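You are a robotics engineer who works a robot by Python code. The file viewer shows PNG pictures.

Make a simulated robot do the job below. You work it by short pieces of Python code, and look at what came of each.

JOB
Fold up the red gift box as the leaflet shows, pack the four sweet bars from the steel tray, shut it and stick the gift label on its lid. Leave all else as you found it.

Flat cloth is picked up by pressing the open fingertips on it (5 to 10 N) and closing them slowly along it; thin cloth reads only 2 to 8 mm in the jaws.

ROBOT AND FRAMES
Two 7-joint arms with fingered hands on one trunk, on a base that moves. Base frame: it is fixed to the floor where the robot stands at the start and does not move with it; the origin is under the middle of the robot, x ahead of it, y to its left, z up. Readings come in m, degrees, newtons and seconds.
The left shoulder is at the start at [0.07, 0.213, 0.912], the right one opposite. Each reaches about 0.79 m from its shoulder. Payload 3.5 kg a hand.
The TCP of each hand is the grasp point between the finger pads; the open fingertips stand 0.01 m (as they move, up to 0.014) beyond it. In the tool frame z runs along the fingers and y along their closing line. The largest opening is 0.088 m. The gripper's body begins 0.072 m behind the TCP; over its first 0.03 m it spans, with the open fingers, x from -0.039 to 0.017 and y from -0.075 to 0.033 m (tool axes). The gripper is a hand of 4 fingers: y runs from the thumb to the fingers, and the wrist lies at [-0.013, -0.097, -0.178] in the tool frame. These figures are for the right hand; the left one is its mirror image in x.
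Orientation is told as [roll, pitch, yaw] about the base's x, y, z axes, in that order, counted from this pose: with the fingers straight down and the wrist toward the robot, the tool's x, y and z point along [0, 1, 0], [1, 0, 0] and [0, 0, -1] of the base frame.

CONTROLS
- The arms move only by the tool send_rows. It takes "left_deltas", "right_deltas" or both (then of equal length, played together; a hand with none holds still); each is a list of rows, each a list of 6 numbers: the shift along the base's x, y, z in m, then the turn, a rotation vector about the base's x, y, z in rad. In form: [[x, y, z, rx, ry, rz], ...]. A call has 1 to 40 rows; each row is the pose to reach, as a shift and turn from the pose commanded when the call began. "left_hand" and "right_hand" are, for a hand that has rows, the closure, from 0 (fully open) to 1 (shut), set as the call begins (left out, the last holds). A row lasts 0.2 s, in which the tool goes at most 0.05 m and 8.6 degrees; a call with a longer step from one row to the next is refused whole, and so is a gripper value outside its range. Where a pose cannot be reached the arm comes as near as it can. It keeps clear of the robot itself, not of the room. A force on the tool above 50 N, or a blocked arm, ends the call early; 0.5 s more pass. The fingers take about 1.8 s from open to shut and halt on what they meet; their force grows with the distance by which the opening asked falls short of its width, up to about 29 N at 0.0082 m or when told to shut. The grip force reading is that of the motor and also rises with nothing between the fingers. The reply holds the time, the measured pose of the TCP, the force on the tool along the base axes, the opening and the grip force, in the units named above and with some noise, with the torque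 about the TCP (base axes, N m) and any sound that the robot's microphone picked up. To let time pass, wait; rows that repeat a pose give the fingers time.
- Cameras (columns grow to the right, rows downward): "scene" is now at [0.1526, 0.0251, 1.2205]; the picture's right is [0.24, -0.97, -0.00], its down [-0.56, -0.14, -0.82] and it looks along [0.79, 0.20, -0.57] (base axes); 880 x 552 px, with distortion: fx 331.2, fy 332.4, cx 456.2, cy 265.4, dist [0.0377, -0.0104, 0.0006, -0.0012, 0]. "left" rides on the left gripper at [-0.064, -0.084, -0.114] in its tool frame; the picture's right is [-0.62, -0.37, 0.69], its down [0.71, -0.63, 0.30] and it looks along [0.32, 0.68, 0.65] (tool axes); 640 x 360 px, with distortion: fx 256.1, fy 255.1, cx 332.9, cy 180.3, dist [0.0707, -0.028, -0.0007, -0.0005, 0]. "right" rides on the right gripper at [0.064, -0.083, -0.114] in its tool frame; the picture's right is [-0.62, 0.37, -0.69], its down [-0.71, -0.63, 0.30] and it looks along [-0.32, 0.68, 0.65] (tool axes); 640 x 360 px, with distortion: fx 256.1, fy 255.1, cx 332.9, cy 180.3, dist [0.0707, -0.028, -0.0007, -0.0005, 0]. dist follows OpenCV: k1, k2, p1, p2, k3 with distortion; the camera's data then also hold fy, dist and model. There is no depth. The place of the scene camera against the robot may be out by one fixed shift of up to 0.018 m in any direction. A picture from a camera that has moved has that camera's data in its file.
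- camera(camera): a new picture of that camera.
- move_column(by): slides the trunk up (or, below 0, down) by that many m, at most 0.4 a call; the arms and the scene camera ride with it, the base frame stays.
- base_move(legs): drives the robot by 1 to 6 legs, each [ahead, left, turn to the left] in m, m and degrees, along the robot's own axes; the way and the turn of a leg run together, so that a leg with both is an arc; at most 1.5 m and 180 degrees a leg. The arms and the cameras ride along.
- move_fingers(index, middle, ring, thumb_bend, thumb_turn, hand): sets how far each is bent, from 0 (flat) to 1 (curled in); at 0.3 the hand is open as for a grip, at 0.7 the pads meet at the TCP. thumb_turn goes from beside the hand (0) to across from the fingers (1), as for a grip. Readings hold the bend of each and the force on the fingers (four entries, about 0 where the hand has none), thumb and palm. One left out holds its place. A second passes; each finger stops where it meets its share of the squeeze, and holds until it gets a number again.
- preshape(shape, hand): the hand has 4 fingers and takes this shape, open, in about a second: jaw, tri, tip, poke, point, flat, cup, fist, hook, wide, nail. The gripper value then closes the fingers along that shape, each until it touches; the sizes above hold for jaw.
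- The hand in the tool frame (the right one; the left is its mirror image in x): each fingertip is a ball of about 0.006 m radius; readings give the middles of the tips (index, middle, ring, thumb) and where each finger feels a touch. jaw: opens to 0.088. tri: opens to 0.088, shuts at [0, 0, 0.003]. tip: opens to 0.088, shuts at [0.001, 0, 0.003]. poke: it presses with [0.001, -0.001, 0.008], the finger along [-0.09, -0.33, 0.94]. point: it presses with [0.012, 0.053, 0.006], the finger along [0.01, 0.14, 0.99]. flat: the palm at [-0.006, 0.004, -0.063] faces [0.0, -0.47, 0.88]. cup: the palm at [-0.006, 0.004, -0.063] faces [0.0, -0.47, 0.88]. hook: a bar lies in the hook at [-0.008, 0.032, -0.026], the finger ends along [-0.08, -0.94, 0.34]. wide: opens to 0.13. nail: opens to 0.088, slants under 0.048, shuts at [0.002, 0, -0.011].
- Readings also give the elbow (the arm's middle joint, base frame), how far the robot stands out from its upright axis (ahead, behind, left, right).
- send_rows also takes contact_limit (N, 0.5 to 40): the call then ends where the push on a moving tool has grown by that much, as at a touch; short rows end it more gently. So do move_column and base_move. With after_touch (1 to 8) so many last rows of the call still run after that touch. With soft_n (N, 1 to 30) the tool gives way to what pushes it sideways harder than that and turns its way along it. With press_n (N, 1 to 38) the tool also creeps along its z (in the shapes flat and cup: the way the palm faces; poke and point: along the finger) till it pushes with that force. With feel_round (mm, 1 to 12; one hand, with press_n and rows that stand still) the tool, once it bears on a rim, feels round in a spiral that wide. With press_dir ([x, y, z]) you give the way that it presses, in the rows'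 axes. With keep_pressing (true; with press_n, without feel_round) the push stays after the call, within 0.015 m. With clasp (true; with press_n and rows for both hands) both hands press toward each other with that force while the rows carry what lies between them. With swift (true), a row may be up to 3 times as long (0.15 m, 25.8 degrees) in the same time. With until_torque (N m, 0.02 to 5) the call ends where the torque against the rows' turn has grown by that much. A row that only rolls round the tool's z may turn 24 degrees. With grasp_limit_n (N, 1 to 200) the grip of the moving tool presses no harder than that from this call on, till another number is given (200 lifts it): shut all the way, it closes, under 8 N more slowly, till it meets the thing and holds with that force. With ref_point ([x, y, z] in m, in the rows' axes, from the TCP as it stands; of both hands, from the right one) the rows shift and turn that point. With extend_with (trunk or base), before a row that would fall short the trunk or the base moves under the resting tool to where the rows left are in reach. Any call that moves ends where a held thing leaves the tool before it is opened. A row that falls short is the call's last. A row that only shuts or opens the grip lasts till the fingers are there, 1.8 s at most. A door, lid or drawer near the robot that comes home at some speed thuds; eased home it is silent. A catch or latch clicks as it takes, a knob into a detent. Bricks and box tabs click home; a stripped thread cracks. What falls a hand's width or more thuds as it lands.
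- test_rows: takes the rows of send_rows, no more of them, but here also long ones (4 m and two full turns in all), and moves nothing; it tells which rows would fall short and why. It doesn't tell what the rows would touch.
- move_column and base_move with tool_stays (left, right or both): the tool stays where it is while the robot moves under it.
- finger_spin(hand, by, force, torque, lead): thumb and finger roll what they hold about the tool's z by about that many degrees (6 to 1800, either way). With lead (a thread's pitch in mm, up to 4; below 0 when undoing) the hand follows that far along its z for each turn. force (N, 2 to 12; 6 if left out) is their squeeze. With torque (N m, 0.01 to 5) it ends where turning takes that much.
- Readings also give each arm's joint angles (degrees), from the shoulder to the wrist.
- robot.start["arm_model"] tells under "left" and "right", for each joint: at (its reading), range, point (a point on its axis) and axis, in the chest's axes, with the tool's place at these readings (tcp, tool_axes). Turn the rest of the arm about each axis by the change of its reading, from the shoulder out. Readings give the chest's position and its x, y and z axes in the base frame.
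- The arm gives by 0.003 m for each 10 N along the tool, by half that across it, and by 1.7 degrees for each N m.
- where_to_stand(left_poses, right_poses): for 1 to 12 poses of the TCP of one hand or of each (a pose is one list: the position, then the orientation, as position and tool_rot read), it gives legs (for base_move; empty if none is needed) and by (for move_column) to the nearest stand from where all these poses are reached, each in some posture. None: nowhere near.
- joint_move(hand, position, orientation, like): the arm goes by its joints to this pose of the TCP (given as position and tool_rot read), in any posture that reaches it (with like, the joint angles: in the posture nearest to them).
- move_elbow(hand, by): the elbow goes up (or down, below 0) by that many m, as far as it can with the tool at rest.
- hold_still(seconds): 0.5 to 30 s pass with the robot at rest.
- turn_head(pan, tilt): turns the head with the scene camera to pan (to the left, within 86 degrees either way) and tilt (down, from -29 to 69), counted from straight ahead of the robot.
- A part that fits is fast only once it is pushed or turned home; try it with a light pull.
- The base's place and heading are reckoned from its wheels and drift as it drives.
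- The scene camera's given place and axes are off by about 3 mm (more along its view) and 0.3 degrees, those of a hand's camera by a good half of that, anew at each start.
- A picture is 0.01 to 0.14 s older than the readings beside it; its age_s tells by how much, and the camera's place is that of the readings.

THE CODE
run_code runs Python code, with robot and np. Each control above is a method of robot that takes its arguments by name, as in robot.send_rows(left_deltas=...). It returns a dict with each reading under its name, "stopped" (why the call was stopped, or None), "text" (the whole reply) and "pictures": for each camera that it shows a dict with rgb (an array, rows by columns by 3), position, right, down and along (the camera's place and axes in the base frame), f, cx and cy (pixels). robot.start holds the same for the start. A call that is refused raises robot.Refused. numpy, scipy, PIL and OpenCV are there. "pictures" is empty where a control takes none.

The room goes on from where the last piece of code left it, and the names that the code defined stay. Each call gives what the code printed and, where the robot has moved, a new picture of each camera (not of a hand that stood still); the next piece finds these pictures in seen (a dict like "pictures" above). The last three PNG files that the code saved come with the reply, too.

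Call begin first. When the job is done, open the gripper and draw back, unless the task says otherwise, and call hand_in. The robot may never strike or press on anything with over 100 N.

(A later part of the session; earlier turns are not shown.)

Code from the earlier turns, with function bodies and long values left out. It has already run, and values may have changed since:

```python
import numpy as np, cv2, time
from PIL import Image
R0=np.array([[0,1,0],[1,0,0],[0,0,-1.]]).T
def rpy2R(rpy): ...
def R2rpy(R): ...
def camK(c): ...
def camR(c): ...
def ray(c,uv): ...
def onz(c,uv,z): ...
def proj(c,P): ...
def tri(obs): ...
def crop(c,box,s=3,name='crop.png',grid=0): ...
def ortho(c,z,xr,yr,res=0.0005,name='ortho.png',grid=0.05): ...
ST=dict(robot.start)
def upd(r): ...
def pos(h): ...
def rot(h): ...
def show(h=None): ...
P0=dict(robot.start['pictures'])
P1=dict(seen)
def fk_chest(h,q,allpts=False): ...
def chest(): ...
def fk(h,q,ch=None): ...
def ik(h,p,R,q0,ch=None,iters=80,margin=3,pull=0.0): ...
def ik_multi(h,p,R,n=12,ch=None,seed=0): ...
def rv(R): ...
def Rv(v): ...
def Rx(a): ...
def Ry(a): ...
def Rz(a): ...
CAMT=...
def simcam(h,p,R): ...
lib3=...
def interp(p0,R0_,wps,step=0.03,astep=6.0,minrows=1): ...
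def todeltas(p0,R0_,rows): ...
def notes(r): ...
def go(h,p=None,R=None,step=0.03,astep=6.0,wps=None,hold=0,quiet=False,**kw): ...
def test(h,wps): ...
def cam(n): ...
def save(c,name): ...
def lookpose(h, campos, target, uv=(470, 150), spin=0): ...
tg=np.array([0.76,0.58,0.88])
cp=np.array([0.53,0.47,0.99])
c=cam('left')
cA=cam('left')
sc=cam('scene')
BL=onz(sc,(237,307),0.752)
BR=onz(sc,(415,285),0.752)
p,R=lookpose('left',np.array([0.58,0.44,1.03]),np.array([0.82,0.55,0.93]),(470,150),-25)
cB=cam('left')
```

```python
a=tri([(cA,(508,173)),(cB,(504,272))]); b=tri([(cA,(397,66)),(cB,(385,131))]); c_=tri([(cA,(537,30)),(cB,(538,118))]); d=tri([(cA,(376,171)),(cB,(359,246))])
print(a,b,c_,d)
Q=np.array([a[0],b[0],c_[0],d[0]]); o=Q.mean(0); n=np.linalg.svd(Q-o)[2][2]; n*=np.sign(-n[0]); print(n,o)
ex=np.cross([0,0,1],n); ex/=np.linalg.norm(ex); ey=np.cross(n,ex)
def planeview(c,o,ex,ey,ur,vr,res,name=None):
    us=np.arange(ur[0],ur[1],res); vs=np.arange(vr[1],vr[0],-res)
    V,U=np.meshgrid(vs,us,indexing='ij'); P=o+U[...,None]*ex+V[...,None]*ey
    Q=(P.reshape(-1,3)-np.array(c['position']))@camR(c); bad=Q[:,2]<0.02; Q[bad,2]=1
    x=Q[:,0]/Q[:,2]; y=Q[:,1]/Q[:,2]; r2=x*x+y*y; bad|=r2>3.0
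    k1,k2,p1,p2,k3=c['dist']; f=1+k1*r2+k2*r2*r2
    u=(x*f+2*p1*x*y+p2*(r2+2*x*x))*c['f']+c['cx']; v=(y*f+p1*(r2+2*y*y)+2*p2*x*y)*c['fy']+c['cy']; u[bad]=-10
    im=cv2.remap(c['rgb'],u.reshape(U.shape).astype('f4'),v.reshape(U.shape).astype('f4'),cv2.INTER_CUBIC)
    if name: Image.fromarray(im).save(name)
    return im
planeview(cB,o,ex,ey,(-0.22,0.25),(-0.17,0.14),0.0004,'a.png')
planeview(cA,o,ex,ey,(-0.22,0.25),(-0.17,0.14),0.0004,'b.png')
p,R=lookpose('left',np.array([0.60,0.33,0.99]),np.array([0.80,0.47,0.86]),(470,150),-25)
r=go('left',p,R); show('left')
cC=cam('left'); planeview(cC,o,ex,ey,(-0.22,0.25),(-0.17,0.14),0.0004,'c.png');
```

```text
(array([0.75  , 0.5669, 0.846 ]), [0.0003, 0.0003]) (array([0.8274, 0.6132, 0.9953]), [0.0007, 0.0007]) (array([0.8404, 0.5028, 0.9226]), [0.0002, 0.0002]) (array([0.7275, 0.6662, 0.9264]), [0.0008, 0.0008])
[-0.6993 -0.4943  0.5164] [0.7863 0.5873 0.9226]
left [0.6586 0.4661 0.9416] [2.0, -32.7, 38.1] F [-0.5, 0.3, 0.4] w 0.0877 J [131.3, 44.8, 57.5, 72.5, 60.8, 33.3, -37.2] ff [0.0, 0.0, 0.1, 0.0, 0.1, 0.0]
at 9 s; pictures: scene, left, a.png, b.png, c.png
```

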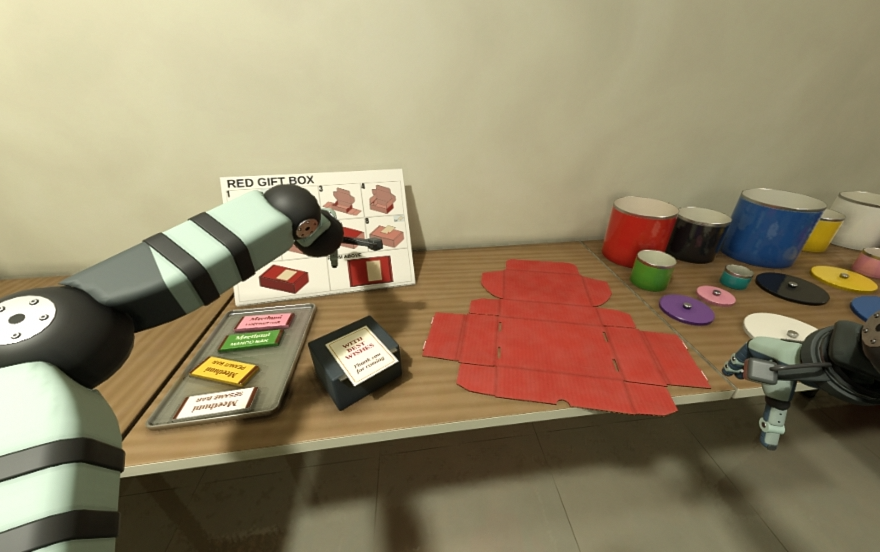

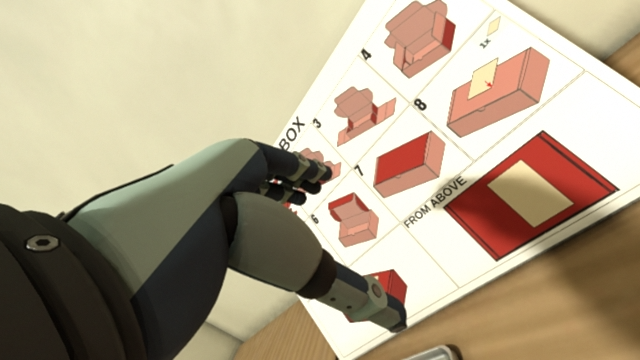

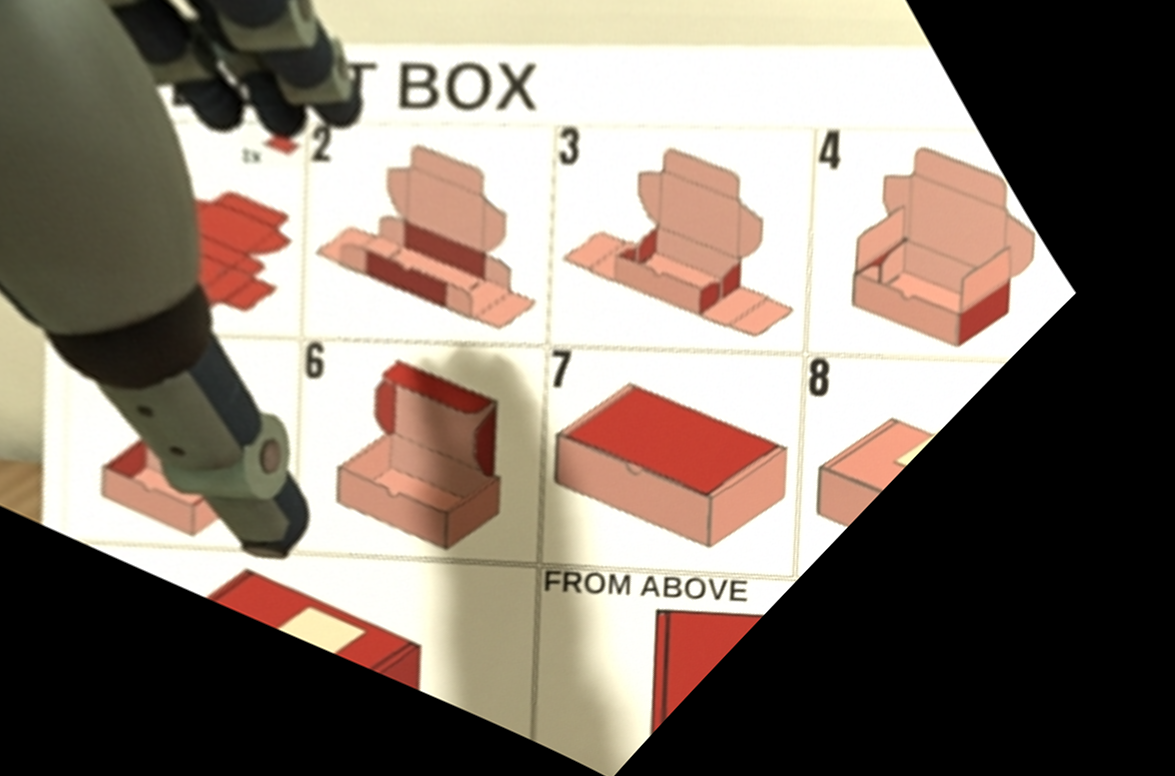

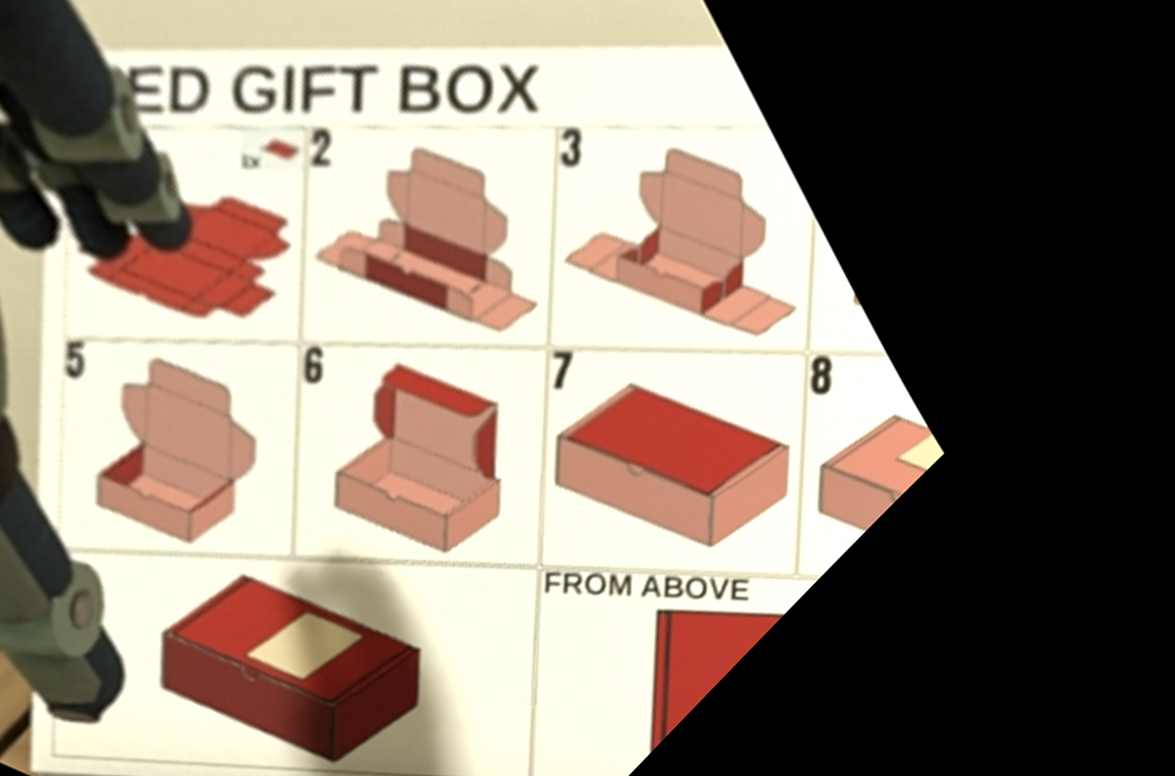

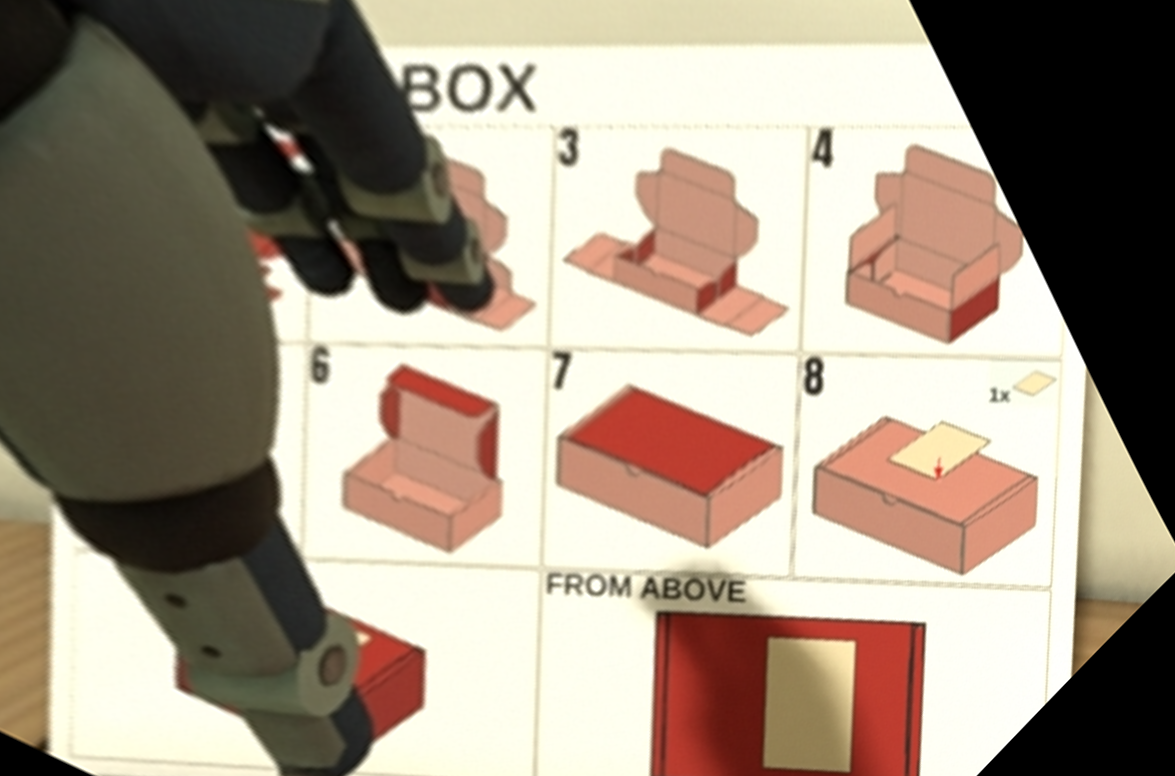

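```python
im=planeview(cC,o,ex,ey,(0.02,0.17),(-0.2,-0.09),0.00015,'a.png')
p,R=lookpose('left',np.array([0.42,0.22,0.97]),np.array([0.53,0.33,0.81]),(470,150),0)
print(p,R2rpy(R))
test('left',[(p,R)])
```

```text
[0.4809 0.3517 0.9143] [28.692  -8.7173 15.3399]
every row is in reach
left fingertips at the last pose, as now bent (base frame): [[0.531, 0.361, 0.917], [0.528, 0.373, 0.923], [0.524, 0.384, 0.932], [0.435, 0.339, 0.905]]
at 9 s; pictures: scene, a.png
```

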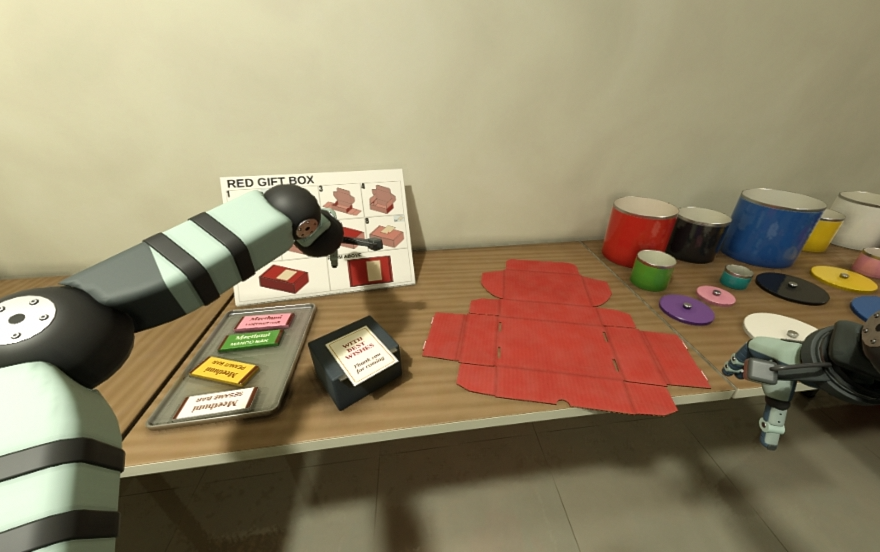

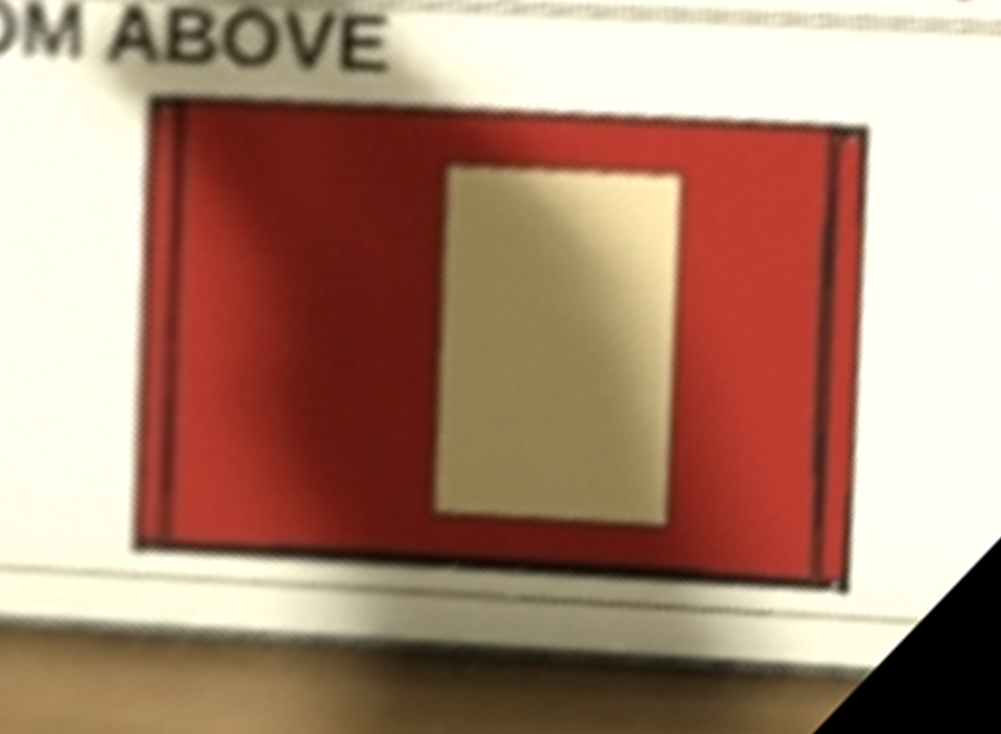

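```python
H=cv2.getPerspectiveTransform(np.float32([(151,98),(868,128),(847,591),(134,549)]),np.float32([(-.5,.5),(.5,.5),(.5,-.5),(-.5,-.5)]))
print(cv2.perspectiveTransform(np.float32([[(447,166),(682,175),(667,525),(435,512)]]),H))
r=go('left',wps=[([0.55,0.40,0.96],None),(p,R)]); show('left')
cD=cam('left'); crop(cD,(280,0,640,360),3,'a.png');
```

```text
[[[-0.0775  0.3788]
  [ 0.249   0.3816]
  [ 0.2492 -0.3793]
  [-0.0745 -0.3798]]]
left [0.4822 0.3512 0.9131] [28.9, -8.5, 15.3] F [0.0, -0.2, -0.5] w 0.0877 J [163.9, 27.0, 30.7, 114.7, 73.0, 0.2, -21.8] ff [0.0, 0.1, 0.0, 0.1, 0.0, 0.0]
at 12 s; pictures: scene, left, a.png
```

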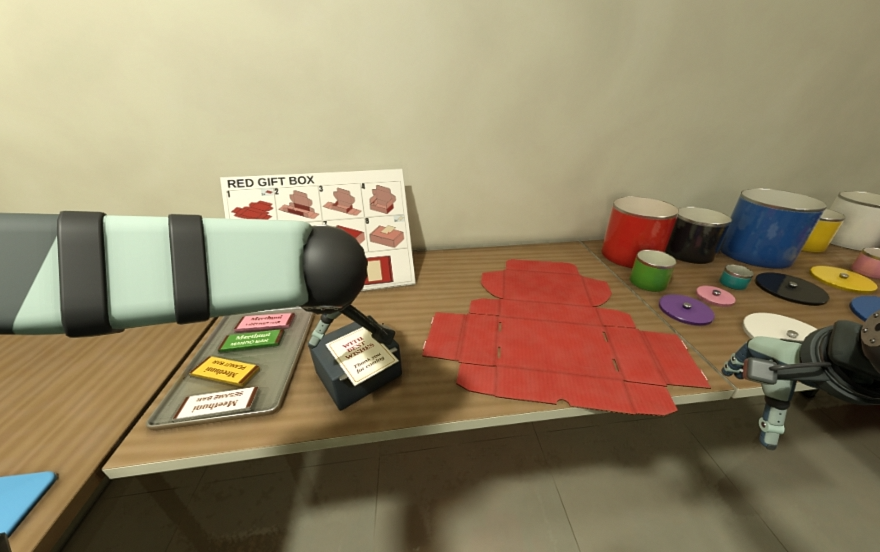

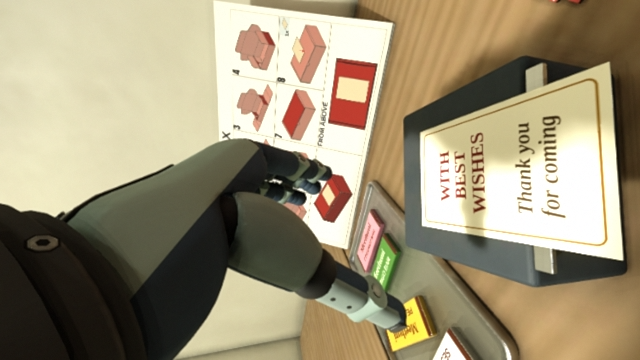

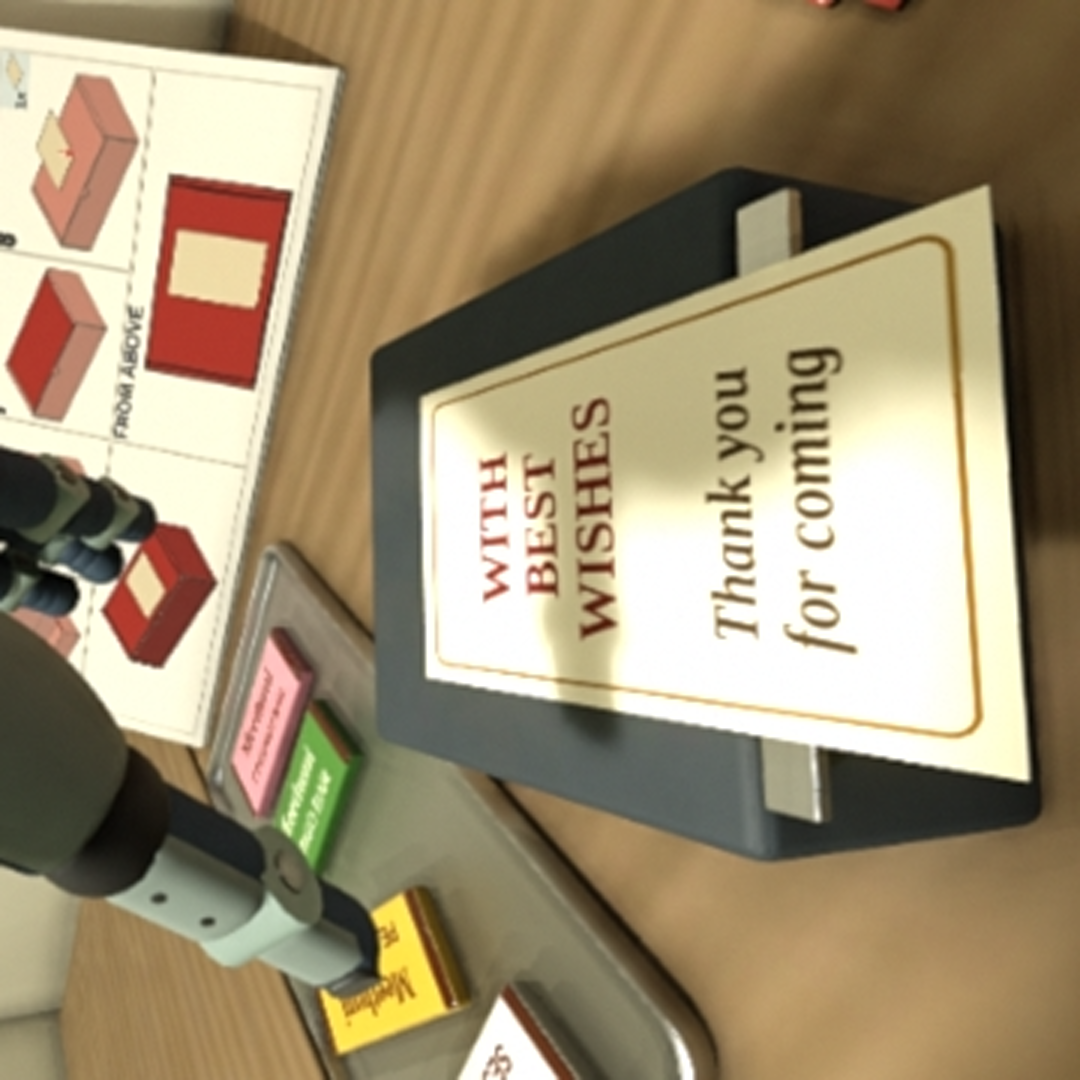

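```python
r=go('left',wps=[([0.50,0.30,0.94],None),([0.60,0.24,0.88],rpy2R([10,0,10]))]); show('left')
cE=cam('left')
r=go('right',[0.62,-0.25,0.88],rpy2R([-10,0,10])); show('right')
cF=cam('right')
crop(cE,(280,0,640,360),3,'a.png');crop(cF,(0,0,360,360),3,'b.png');
```

```text
left [0.6009 0.2373 0.881 ] [9.6, 0.1, 9.9] F [0.4, 0.0, 0.7] w 0.0877 J [143.8, 17.7, 36.8, 83.1, 57.0, -16.0, -25.6] ff [0.0, 0.0, 0.0, 0.0, 0.0, 0.0]
right [ 0.6204 -0.25    0.8823] [-10.1, -0.2, 10.3] F [0.6, -0.5, 0.1] w 0.0877 J [149.6, 13.2, 13.1, 83.9, 20.9, -25.8, -31.3] ff [0.1, 0.0, 0.1, 0.0, 0.0, 0.0]
at 15 s; pictures: scene, right, left, a.png, b.png
```

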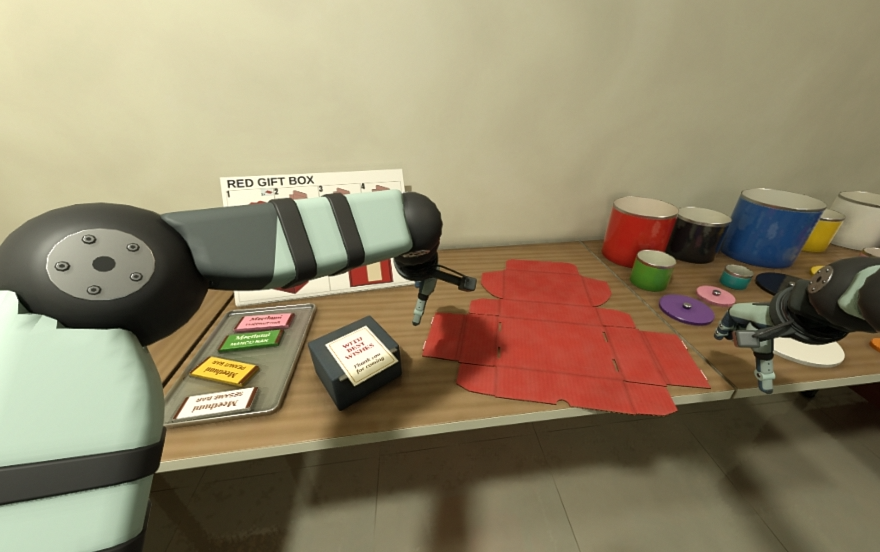

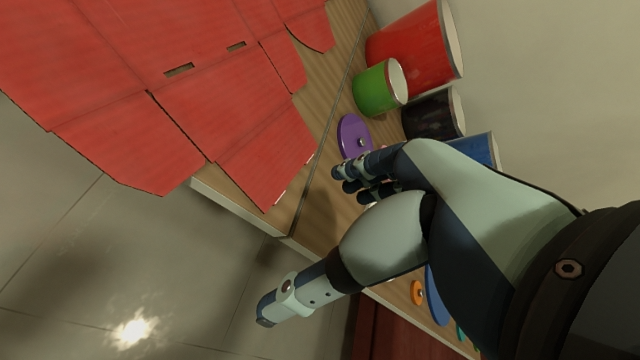

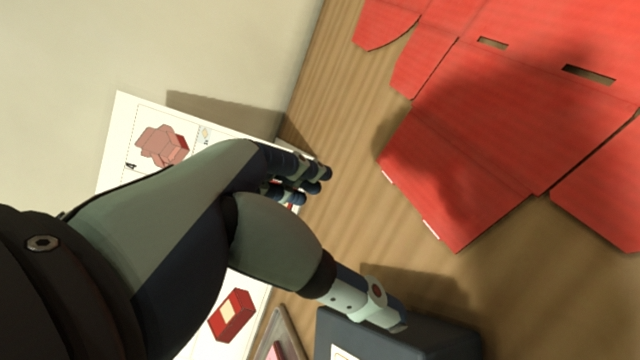

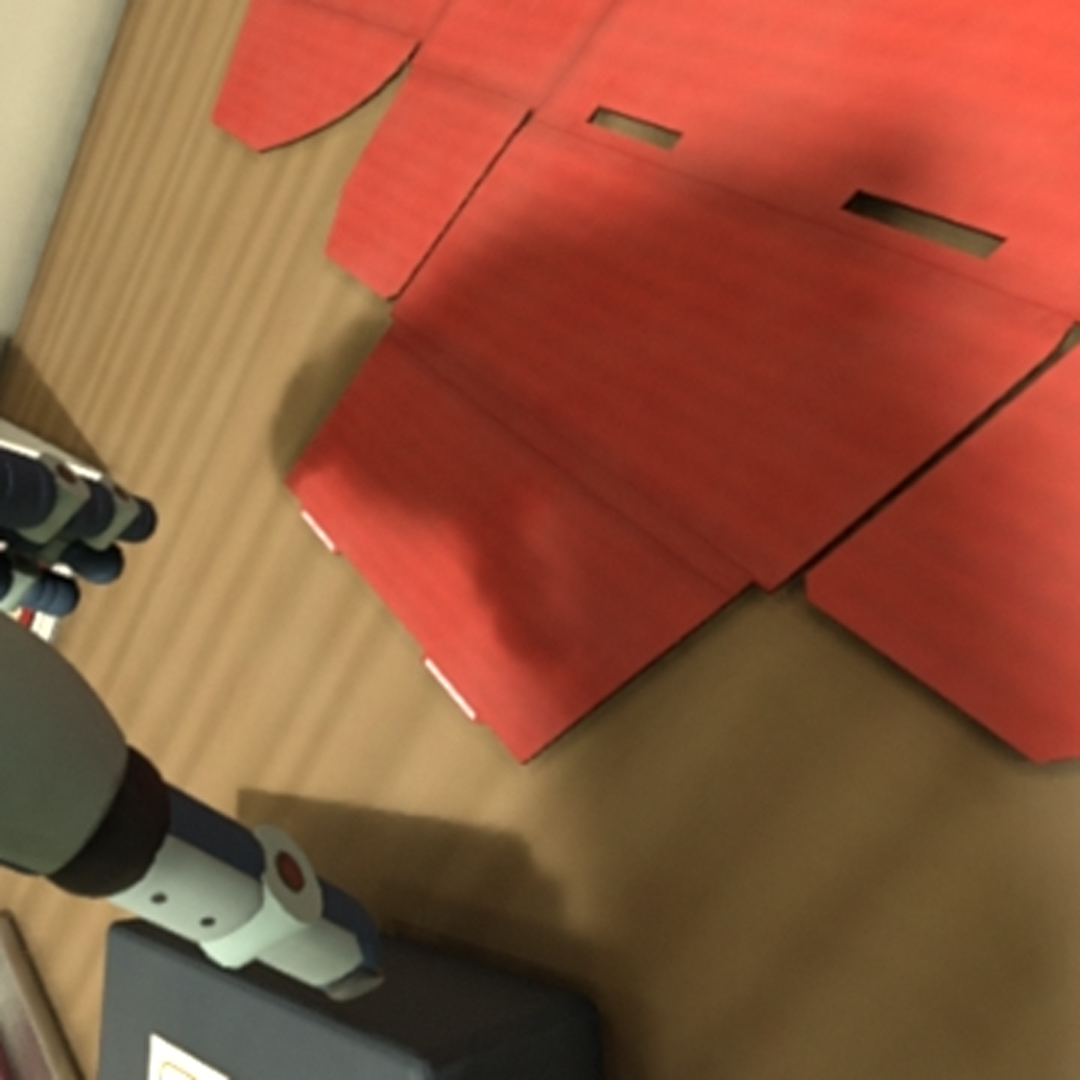

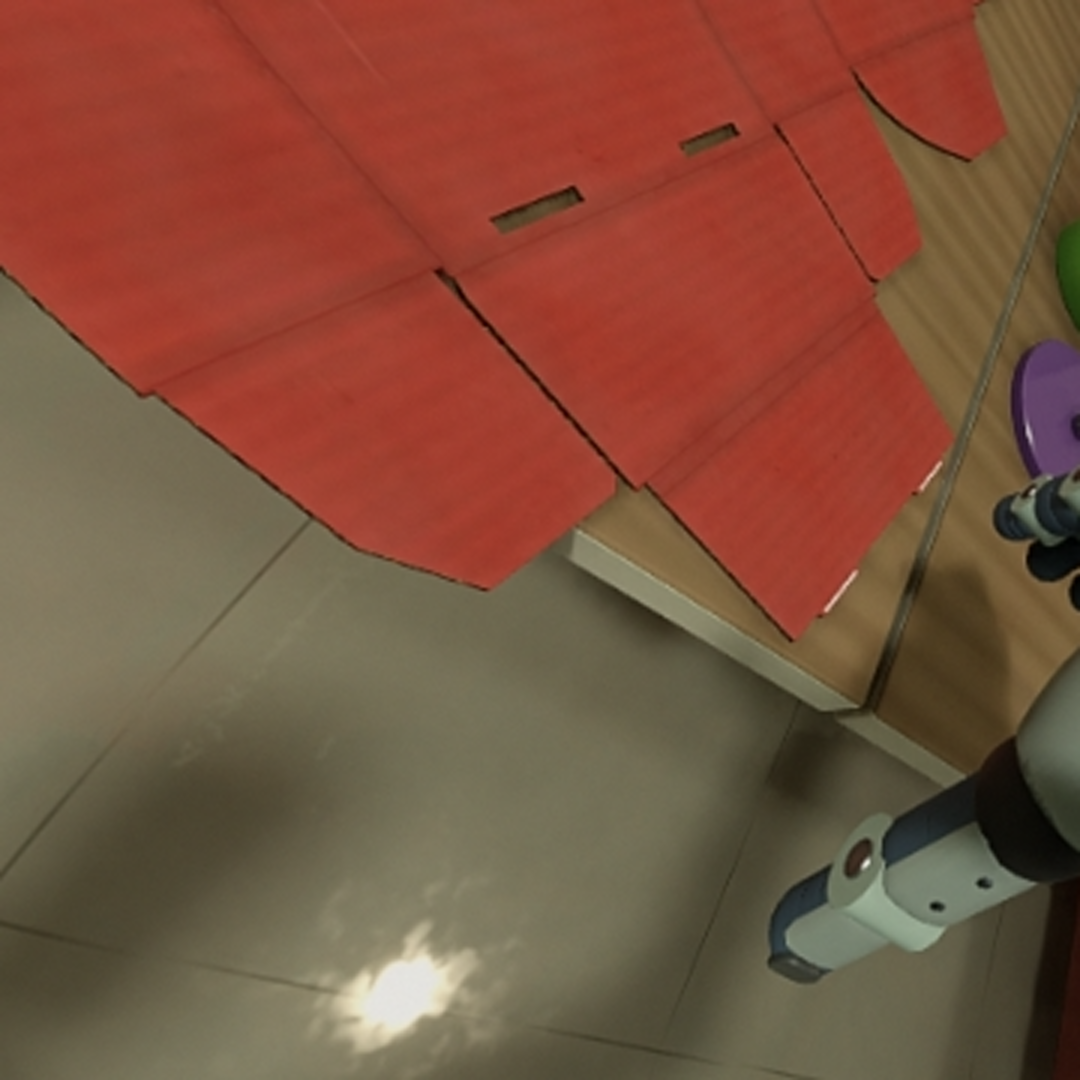

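```python
print('L slot near',tri([(cE,(588,74.5)),(P1['left'],(462,50.5)),(P0['left'],(400,138))]))
print('L slot far',tri([(cE,(492,42.5)),(P1['left'],(423,45))]))
print('L flap corner',tri([(cE,(455,254)),(P1['left'],(404,145)),(P0['left'],(358,221))]))
print('R slot near',tri([(cF,(179,69.5)),(P0['right'],(247,96))]))
print('R slot far',tri([(cF,(236.5,46)),(P0['right'],(272,65.5))]))
print('R flap corner',tri([(cF,(264.5,213)),(P0['right'],(322,182))]))
print('R ear corner',tri([(cF,(162,196)),(P0['right'],(265,182))]))
a=ortho(cE,0.74,(0.5,0.95),(0.0,0.35),0.0005,None); b=ortho(cF,0.74,(0.5,0.95),(-0.35,0.0),0.0005,None)
Image.fromarray(np.hstack([a,b])).save('a.png')
```

```text
L slot near (array([0.64  , 0.1029, 0.7654]), [0.0006, 0.0003, 0.0009])
L slot far (array([0.7181, 0.116 , 0.7629]), [0.0001, 0.0001])
L flap corner (array([0.5911, 0.2463, 0.7629]), [0.0038, 0.0077, 0.0046])
R slot near (array([ 0.6819, -0.1139,  0.761 ]), [0.0002, 0.0002])
R slot far (array([ 0.762 , -0.0996,  0.7589]), [0.0001, 0.0001])
R flap corner (array([ 0.6797, -0.2634,  0.76  ]), [0.0012, 0.0012])
R ear corner (array([ 0.6094, -0.1994,  0.762 ]), [0.0005, 0.0005])
at 15 s; pictures: a.png
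```

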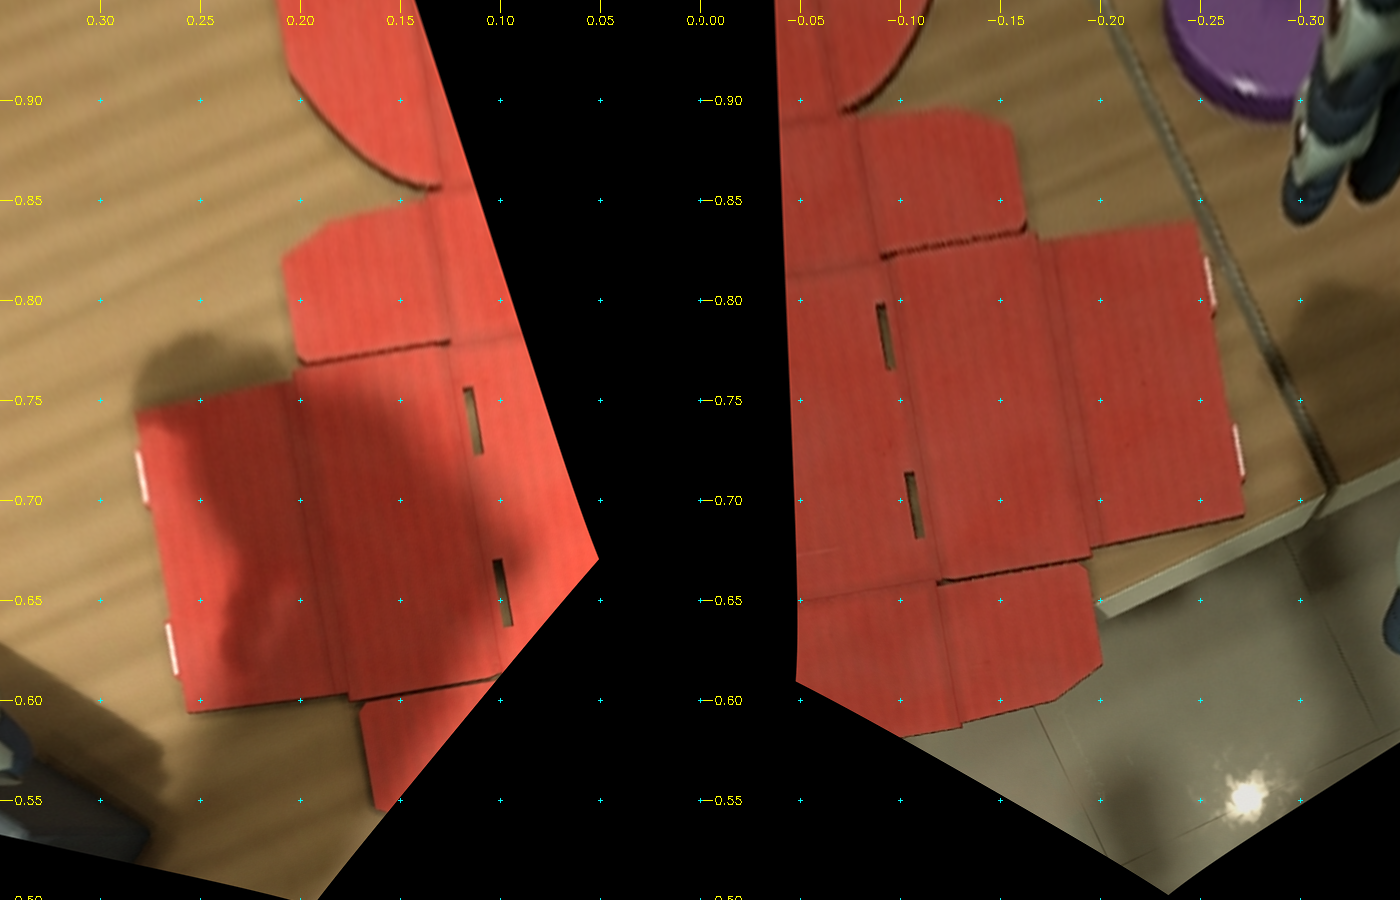

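```python
r=upd(robot.preshape(shape='poke',hand='right')); print(ST['right_fingertips'],ST['right_bend'])
r=go('right',[0.70,-0.06,0.80],rpy2R([0,0,10])); show('right')
cG=cam('right')
r=go('right',[0.70,-0.06,0.755],None,step=0.002,contact_limit=2); show('right'); print(r['text'])
```

```text
[[0.0026, 0.0025, 0.0036], [-0.0076, -0.0035, -0.035], [-0.0205, -0.0056, -0.0403], [0.0108, 0.0022, -0.0327]] [0.71, 0.9, 0.91, 1.0, 0.92]
right [ 0.6972 -0.0611  0.7991] [-0.4, 0.1, 10.1] F [-0.2, 0.7, 0.0] w 0.0 J [123.0, -5.9, 23.5, 53.0, 21.0, -30.7, -15.2] ff [0.0, 0.0, 0.1, 0.0, 0.0, 0.1]
right ["stopped in row 16 (right hand): the force on the tool changed by as much as was asked; the commanded pose now lies on the row's line, as far along as the tool got"]
right [ 0.6995 -0.0584  0.773 ] [-0.3, 0.1, 10.1] F [0.0, -0.1, 0.2] w 0.0 J [120.4, -6.0, 23.2, 53.5, 20.3, -27.7, -14.8] ff [0.4, 0.0, 0.1, 0.1, 0.1, 0.0]
STOPPED stopped in row 16 (right hand): the force on the tool changed by as much as was asked; the commanded pose now lies on the row's line, as far along as the tool got
time_s: 23.1
left_position: [0.5995, 0.2397, 0.8811]
left_tool_rot: [9.7, -0.1, 9.8]
left_ft_force: [-0.7, -1.5, 0.9]
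left_wrist_torque: [0.0, -0.02, 0.01]
left_gripper_width: 0.0877
left_grasp_force: 0.1
left_shape: jaw
left_bend: [0.3, 0.3, 0.3, 0.3, 0.97]
left_finger forces: [0.0, 0.1, 0.0, 0.0, 0.0, 0.0]
left_fingertips: [[-0.0051, 0.0491, 0.0029], [0.0089, 0.0505, 0.0023], [0.0222, 0.0507, 0.0003], [0.0008, -0.0496, 0.0006]]
left_joint angles: [144.0, 17.9, 36.8, 83.3, 57.0, -15.8, -25.6]
left_elbow: [0.2568, 0.2877, 1.1294]
right_position: [0.6995, -0.0584, 0.773]
right_tool_rot: [-0.3, 0.1, 10.1]
right_ft_force: [0.0, -0.1, 0.2]
right_wrist_torque: [-0.01, -0.02, 0.01]
right_gripper_width: 0.0
right_grasp_force: 0.1
right_shape: poke
right_bend: [0.71, 0.93, 0.95, 1.0, 1.0]
right_finger forces: [0.4, 0.0, 0.1, 0.1, 0.1, 0.0]
right_fingertips: [[0.0021, 0.0005, 0.0034], [-0.0069, -0.003, -0.04], [-0.0211, -0.0061, -0.0463], [0.0055, -0.0031, -0.0346]]
right_touch: [[0.0037, 0.0047, 0.0094], -, -, -]
right_joint angles: [120.4, -6.0, 23.2, 53.5, 20.3, -27.7, -14.8]
right_elbow: [0.3361, -0.1686, 1.0393]
right joints allow a turn about the tool's z of: [30.0, -40.0]
trunk travel left (down, up): [-0.476, 0.364]
robot x, y, heading: [-0.0051, -0.0013, -0.1]
stands out: [0.737, 0.265, 0.362, 0.271]
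chest position: [0.0039, 0.0003, 0.9116]
chest axes: [[1.0, 0.0, -0.0039], [0.0, 1.0, -0.0006], [0.0039, 0.0006, 1.0]]
head pan, tilt: [18.1, 30.0]
stopped in row 16 (right hand): the force on the tool changed by as much as was asked; the commanded pose now lies on the row's line, as far along as the tool got
at 23 s; pictures: scene, right
```

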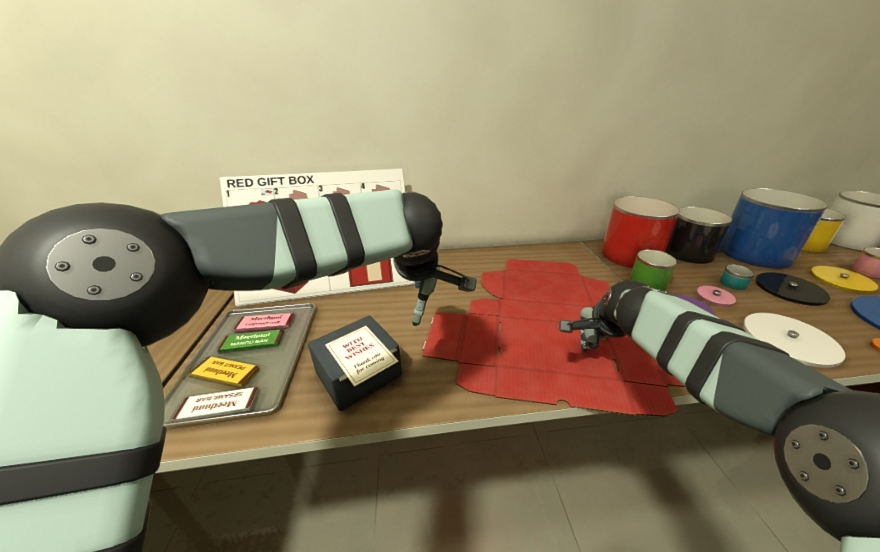

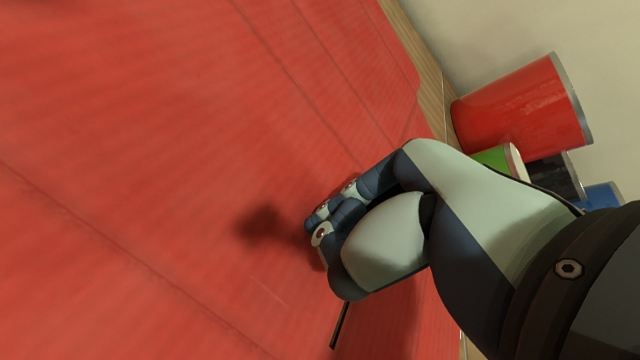

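```python
r=go('right',wps=[([0.70,-0.06,0.85],None),([0.55,-0.28,0.90],None)])
ZB=0.763
S1=P1['scene']
pairs=[(onz(cE,(588,74.5),ZB),(498.2,351.5)),(onz(cE,(492,42.5),ZB),(499.2,325.8)),(onz(cE,(455,254),ZB),(422,355)),(onz(cE,(376,161),ZB),(435,311.3)),
(onz(cF,(179,69.5),ZB),(614.5,364)),(onz(cF,(236.5,46),ZB),(604.5,335.8)),(onz(cF,(264.5,213),ZB),(709.7,387.3)),(onz(cF,(162,196),ZB),(676.5,409)),(onz(cF,(317.5,146),ZB),(677,333)),
(a_[0] if False else np.array([0.75,0.5669,0.846]),(324,257)),(np.array([0.8274,0.6132,0.9953]),(320,187))]
from scipy.optimize import least_squares
def shifted(c,d,w=(0,0,0)):
    c=dict(c); c['position']=np.array(c['position'])+d
    M=Rv(w)
    for k in('right','down','along'): c[k]=M@np.array(c[k])
    return c
f=lambda x: np.concatenate([proj(shifted(S1,x[:3]),P)-uv for P,uv in pairs[:9]])
s=least_squares(f,np.zeros(3)); print(s.x,f(s.x))
for P,uv in pairs: print(P)
SOFF=s.x
ortho(shifted(S1,SOFF),ZB,(0.3,1.15),(-0.4,0.8),0.001,'a.png');
```

```text
[ 0.0023 -0.002   0.0106] [-0.2898  0.4853  0.0384  0.113  -0.7628 -0.4627 -0.1333  0.4803  1.1326 -0.1072  1.0361 -0.0682 -0.285  -0.9546 -0.2303 -0.53   -0.44    1.453 ]
[0.6407 0.1029 0.763 ]
[0.7181 0.1161 0.763 ]
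[0.5874 0.2444 0.763 ]
[0.7206 0.2677 0.763 ]
[ 0.6807 -0.1143  0.763 ]
[ 0.7576 -0.1012  0.763 ]
[ 0.6775 -0.2635  0.763 ]
[ 0.6092 -0.1989  0.763 ]
[ 0.8089 -0.2412  0.763 ]
[0.75   0.5669 0.846 ]
[0.8274 0.6132 0.9953]
at 26 s; pictures: scene, right, a.png
```

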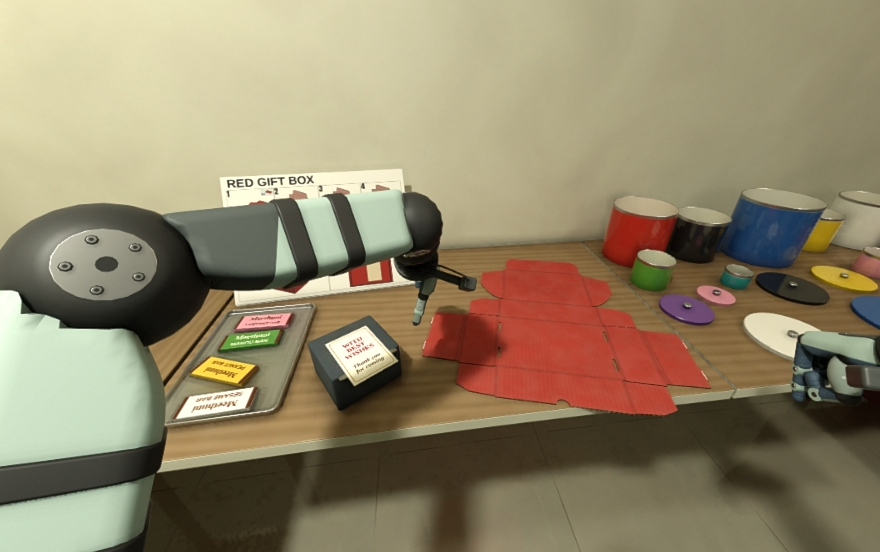

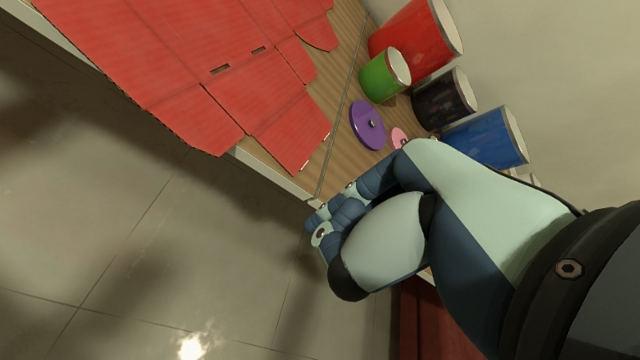

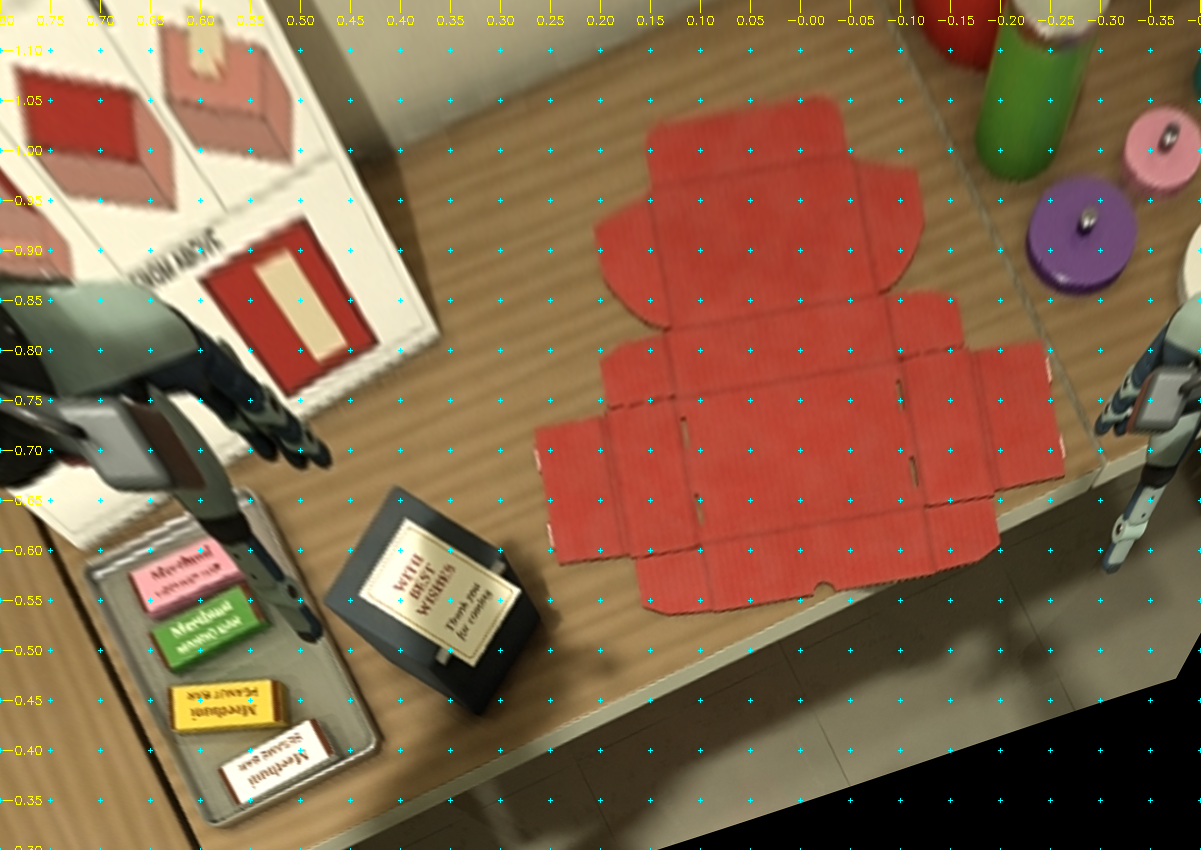

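```python
def frame(x,y,th,z=ZB):
    t=np.radians(th); return np.array([x,y,z]),np.array([[np.sin(t),-np.cos(t),0],[np.cos(t),np.sin(t),0],[0,0,1]]).T
BO,BR=frame(0.6993,0.0009,10.2)
def bview(c,ur,vr,res=0.0005,w=0,name='a.png',grid=0.02,F=None):
    O,Rb=F or (BO,BR)
    im=planeview(c,O+np.array([0,0,w]),Rb[:,0],Rb[:,1],ur,vr,res)
    if grid:
        for u in np.arange(np.ceil(ur[0]/grid)*grid,ur[1],grid):
            q=int(round((u-ur[0])/res)); cv2.putText(im,'%d'%round(u*1000),(q-10,12),0,.35,(255,255,0),1)
            for v in np.arange(np.ceil(vr[0]/grid)*grid,vr[1],grid):
                r_=int(round((vr[1]-v)/res)); cv2.circle(im,(q,r_),1,(0,255,255),-1)
        for v in np.arange(np.ceil(vr[0]/grid)*grid,vr[1],grid):
            r_=int(round((vr[1]-v)/res)); cv2.putText(im,'%d'%round(v*1000),(2,r_+4),0,.35,(255,255,0),1)
    if name: Image.fromarray(im).save(name)
    return im
bview(shifted(S1,SOFF),(-0.3,0.3),(-0.18,0.38),0.0005,name='a.png')
bview(cF,(0.04,0.29),(-0.16,0.16),0.00025,name='b.png',grid=0.01)
bview(cE,(-0.29,-0.04),(-0.16,0.16),0.00025,name='c.png',grid=0.01);
```

```text
at 26 s; pictures: a.png, b.png, c.png
```

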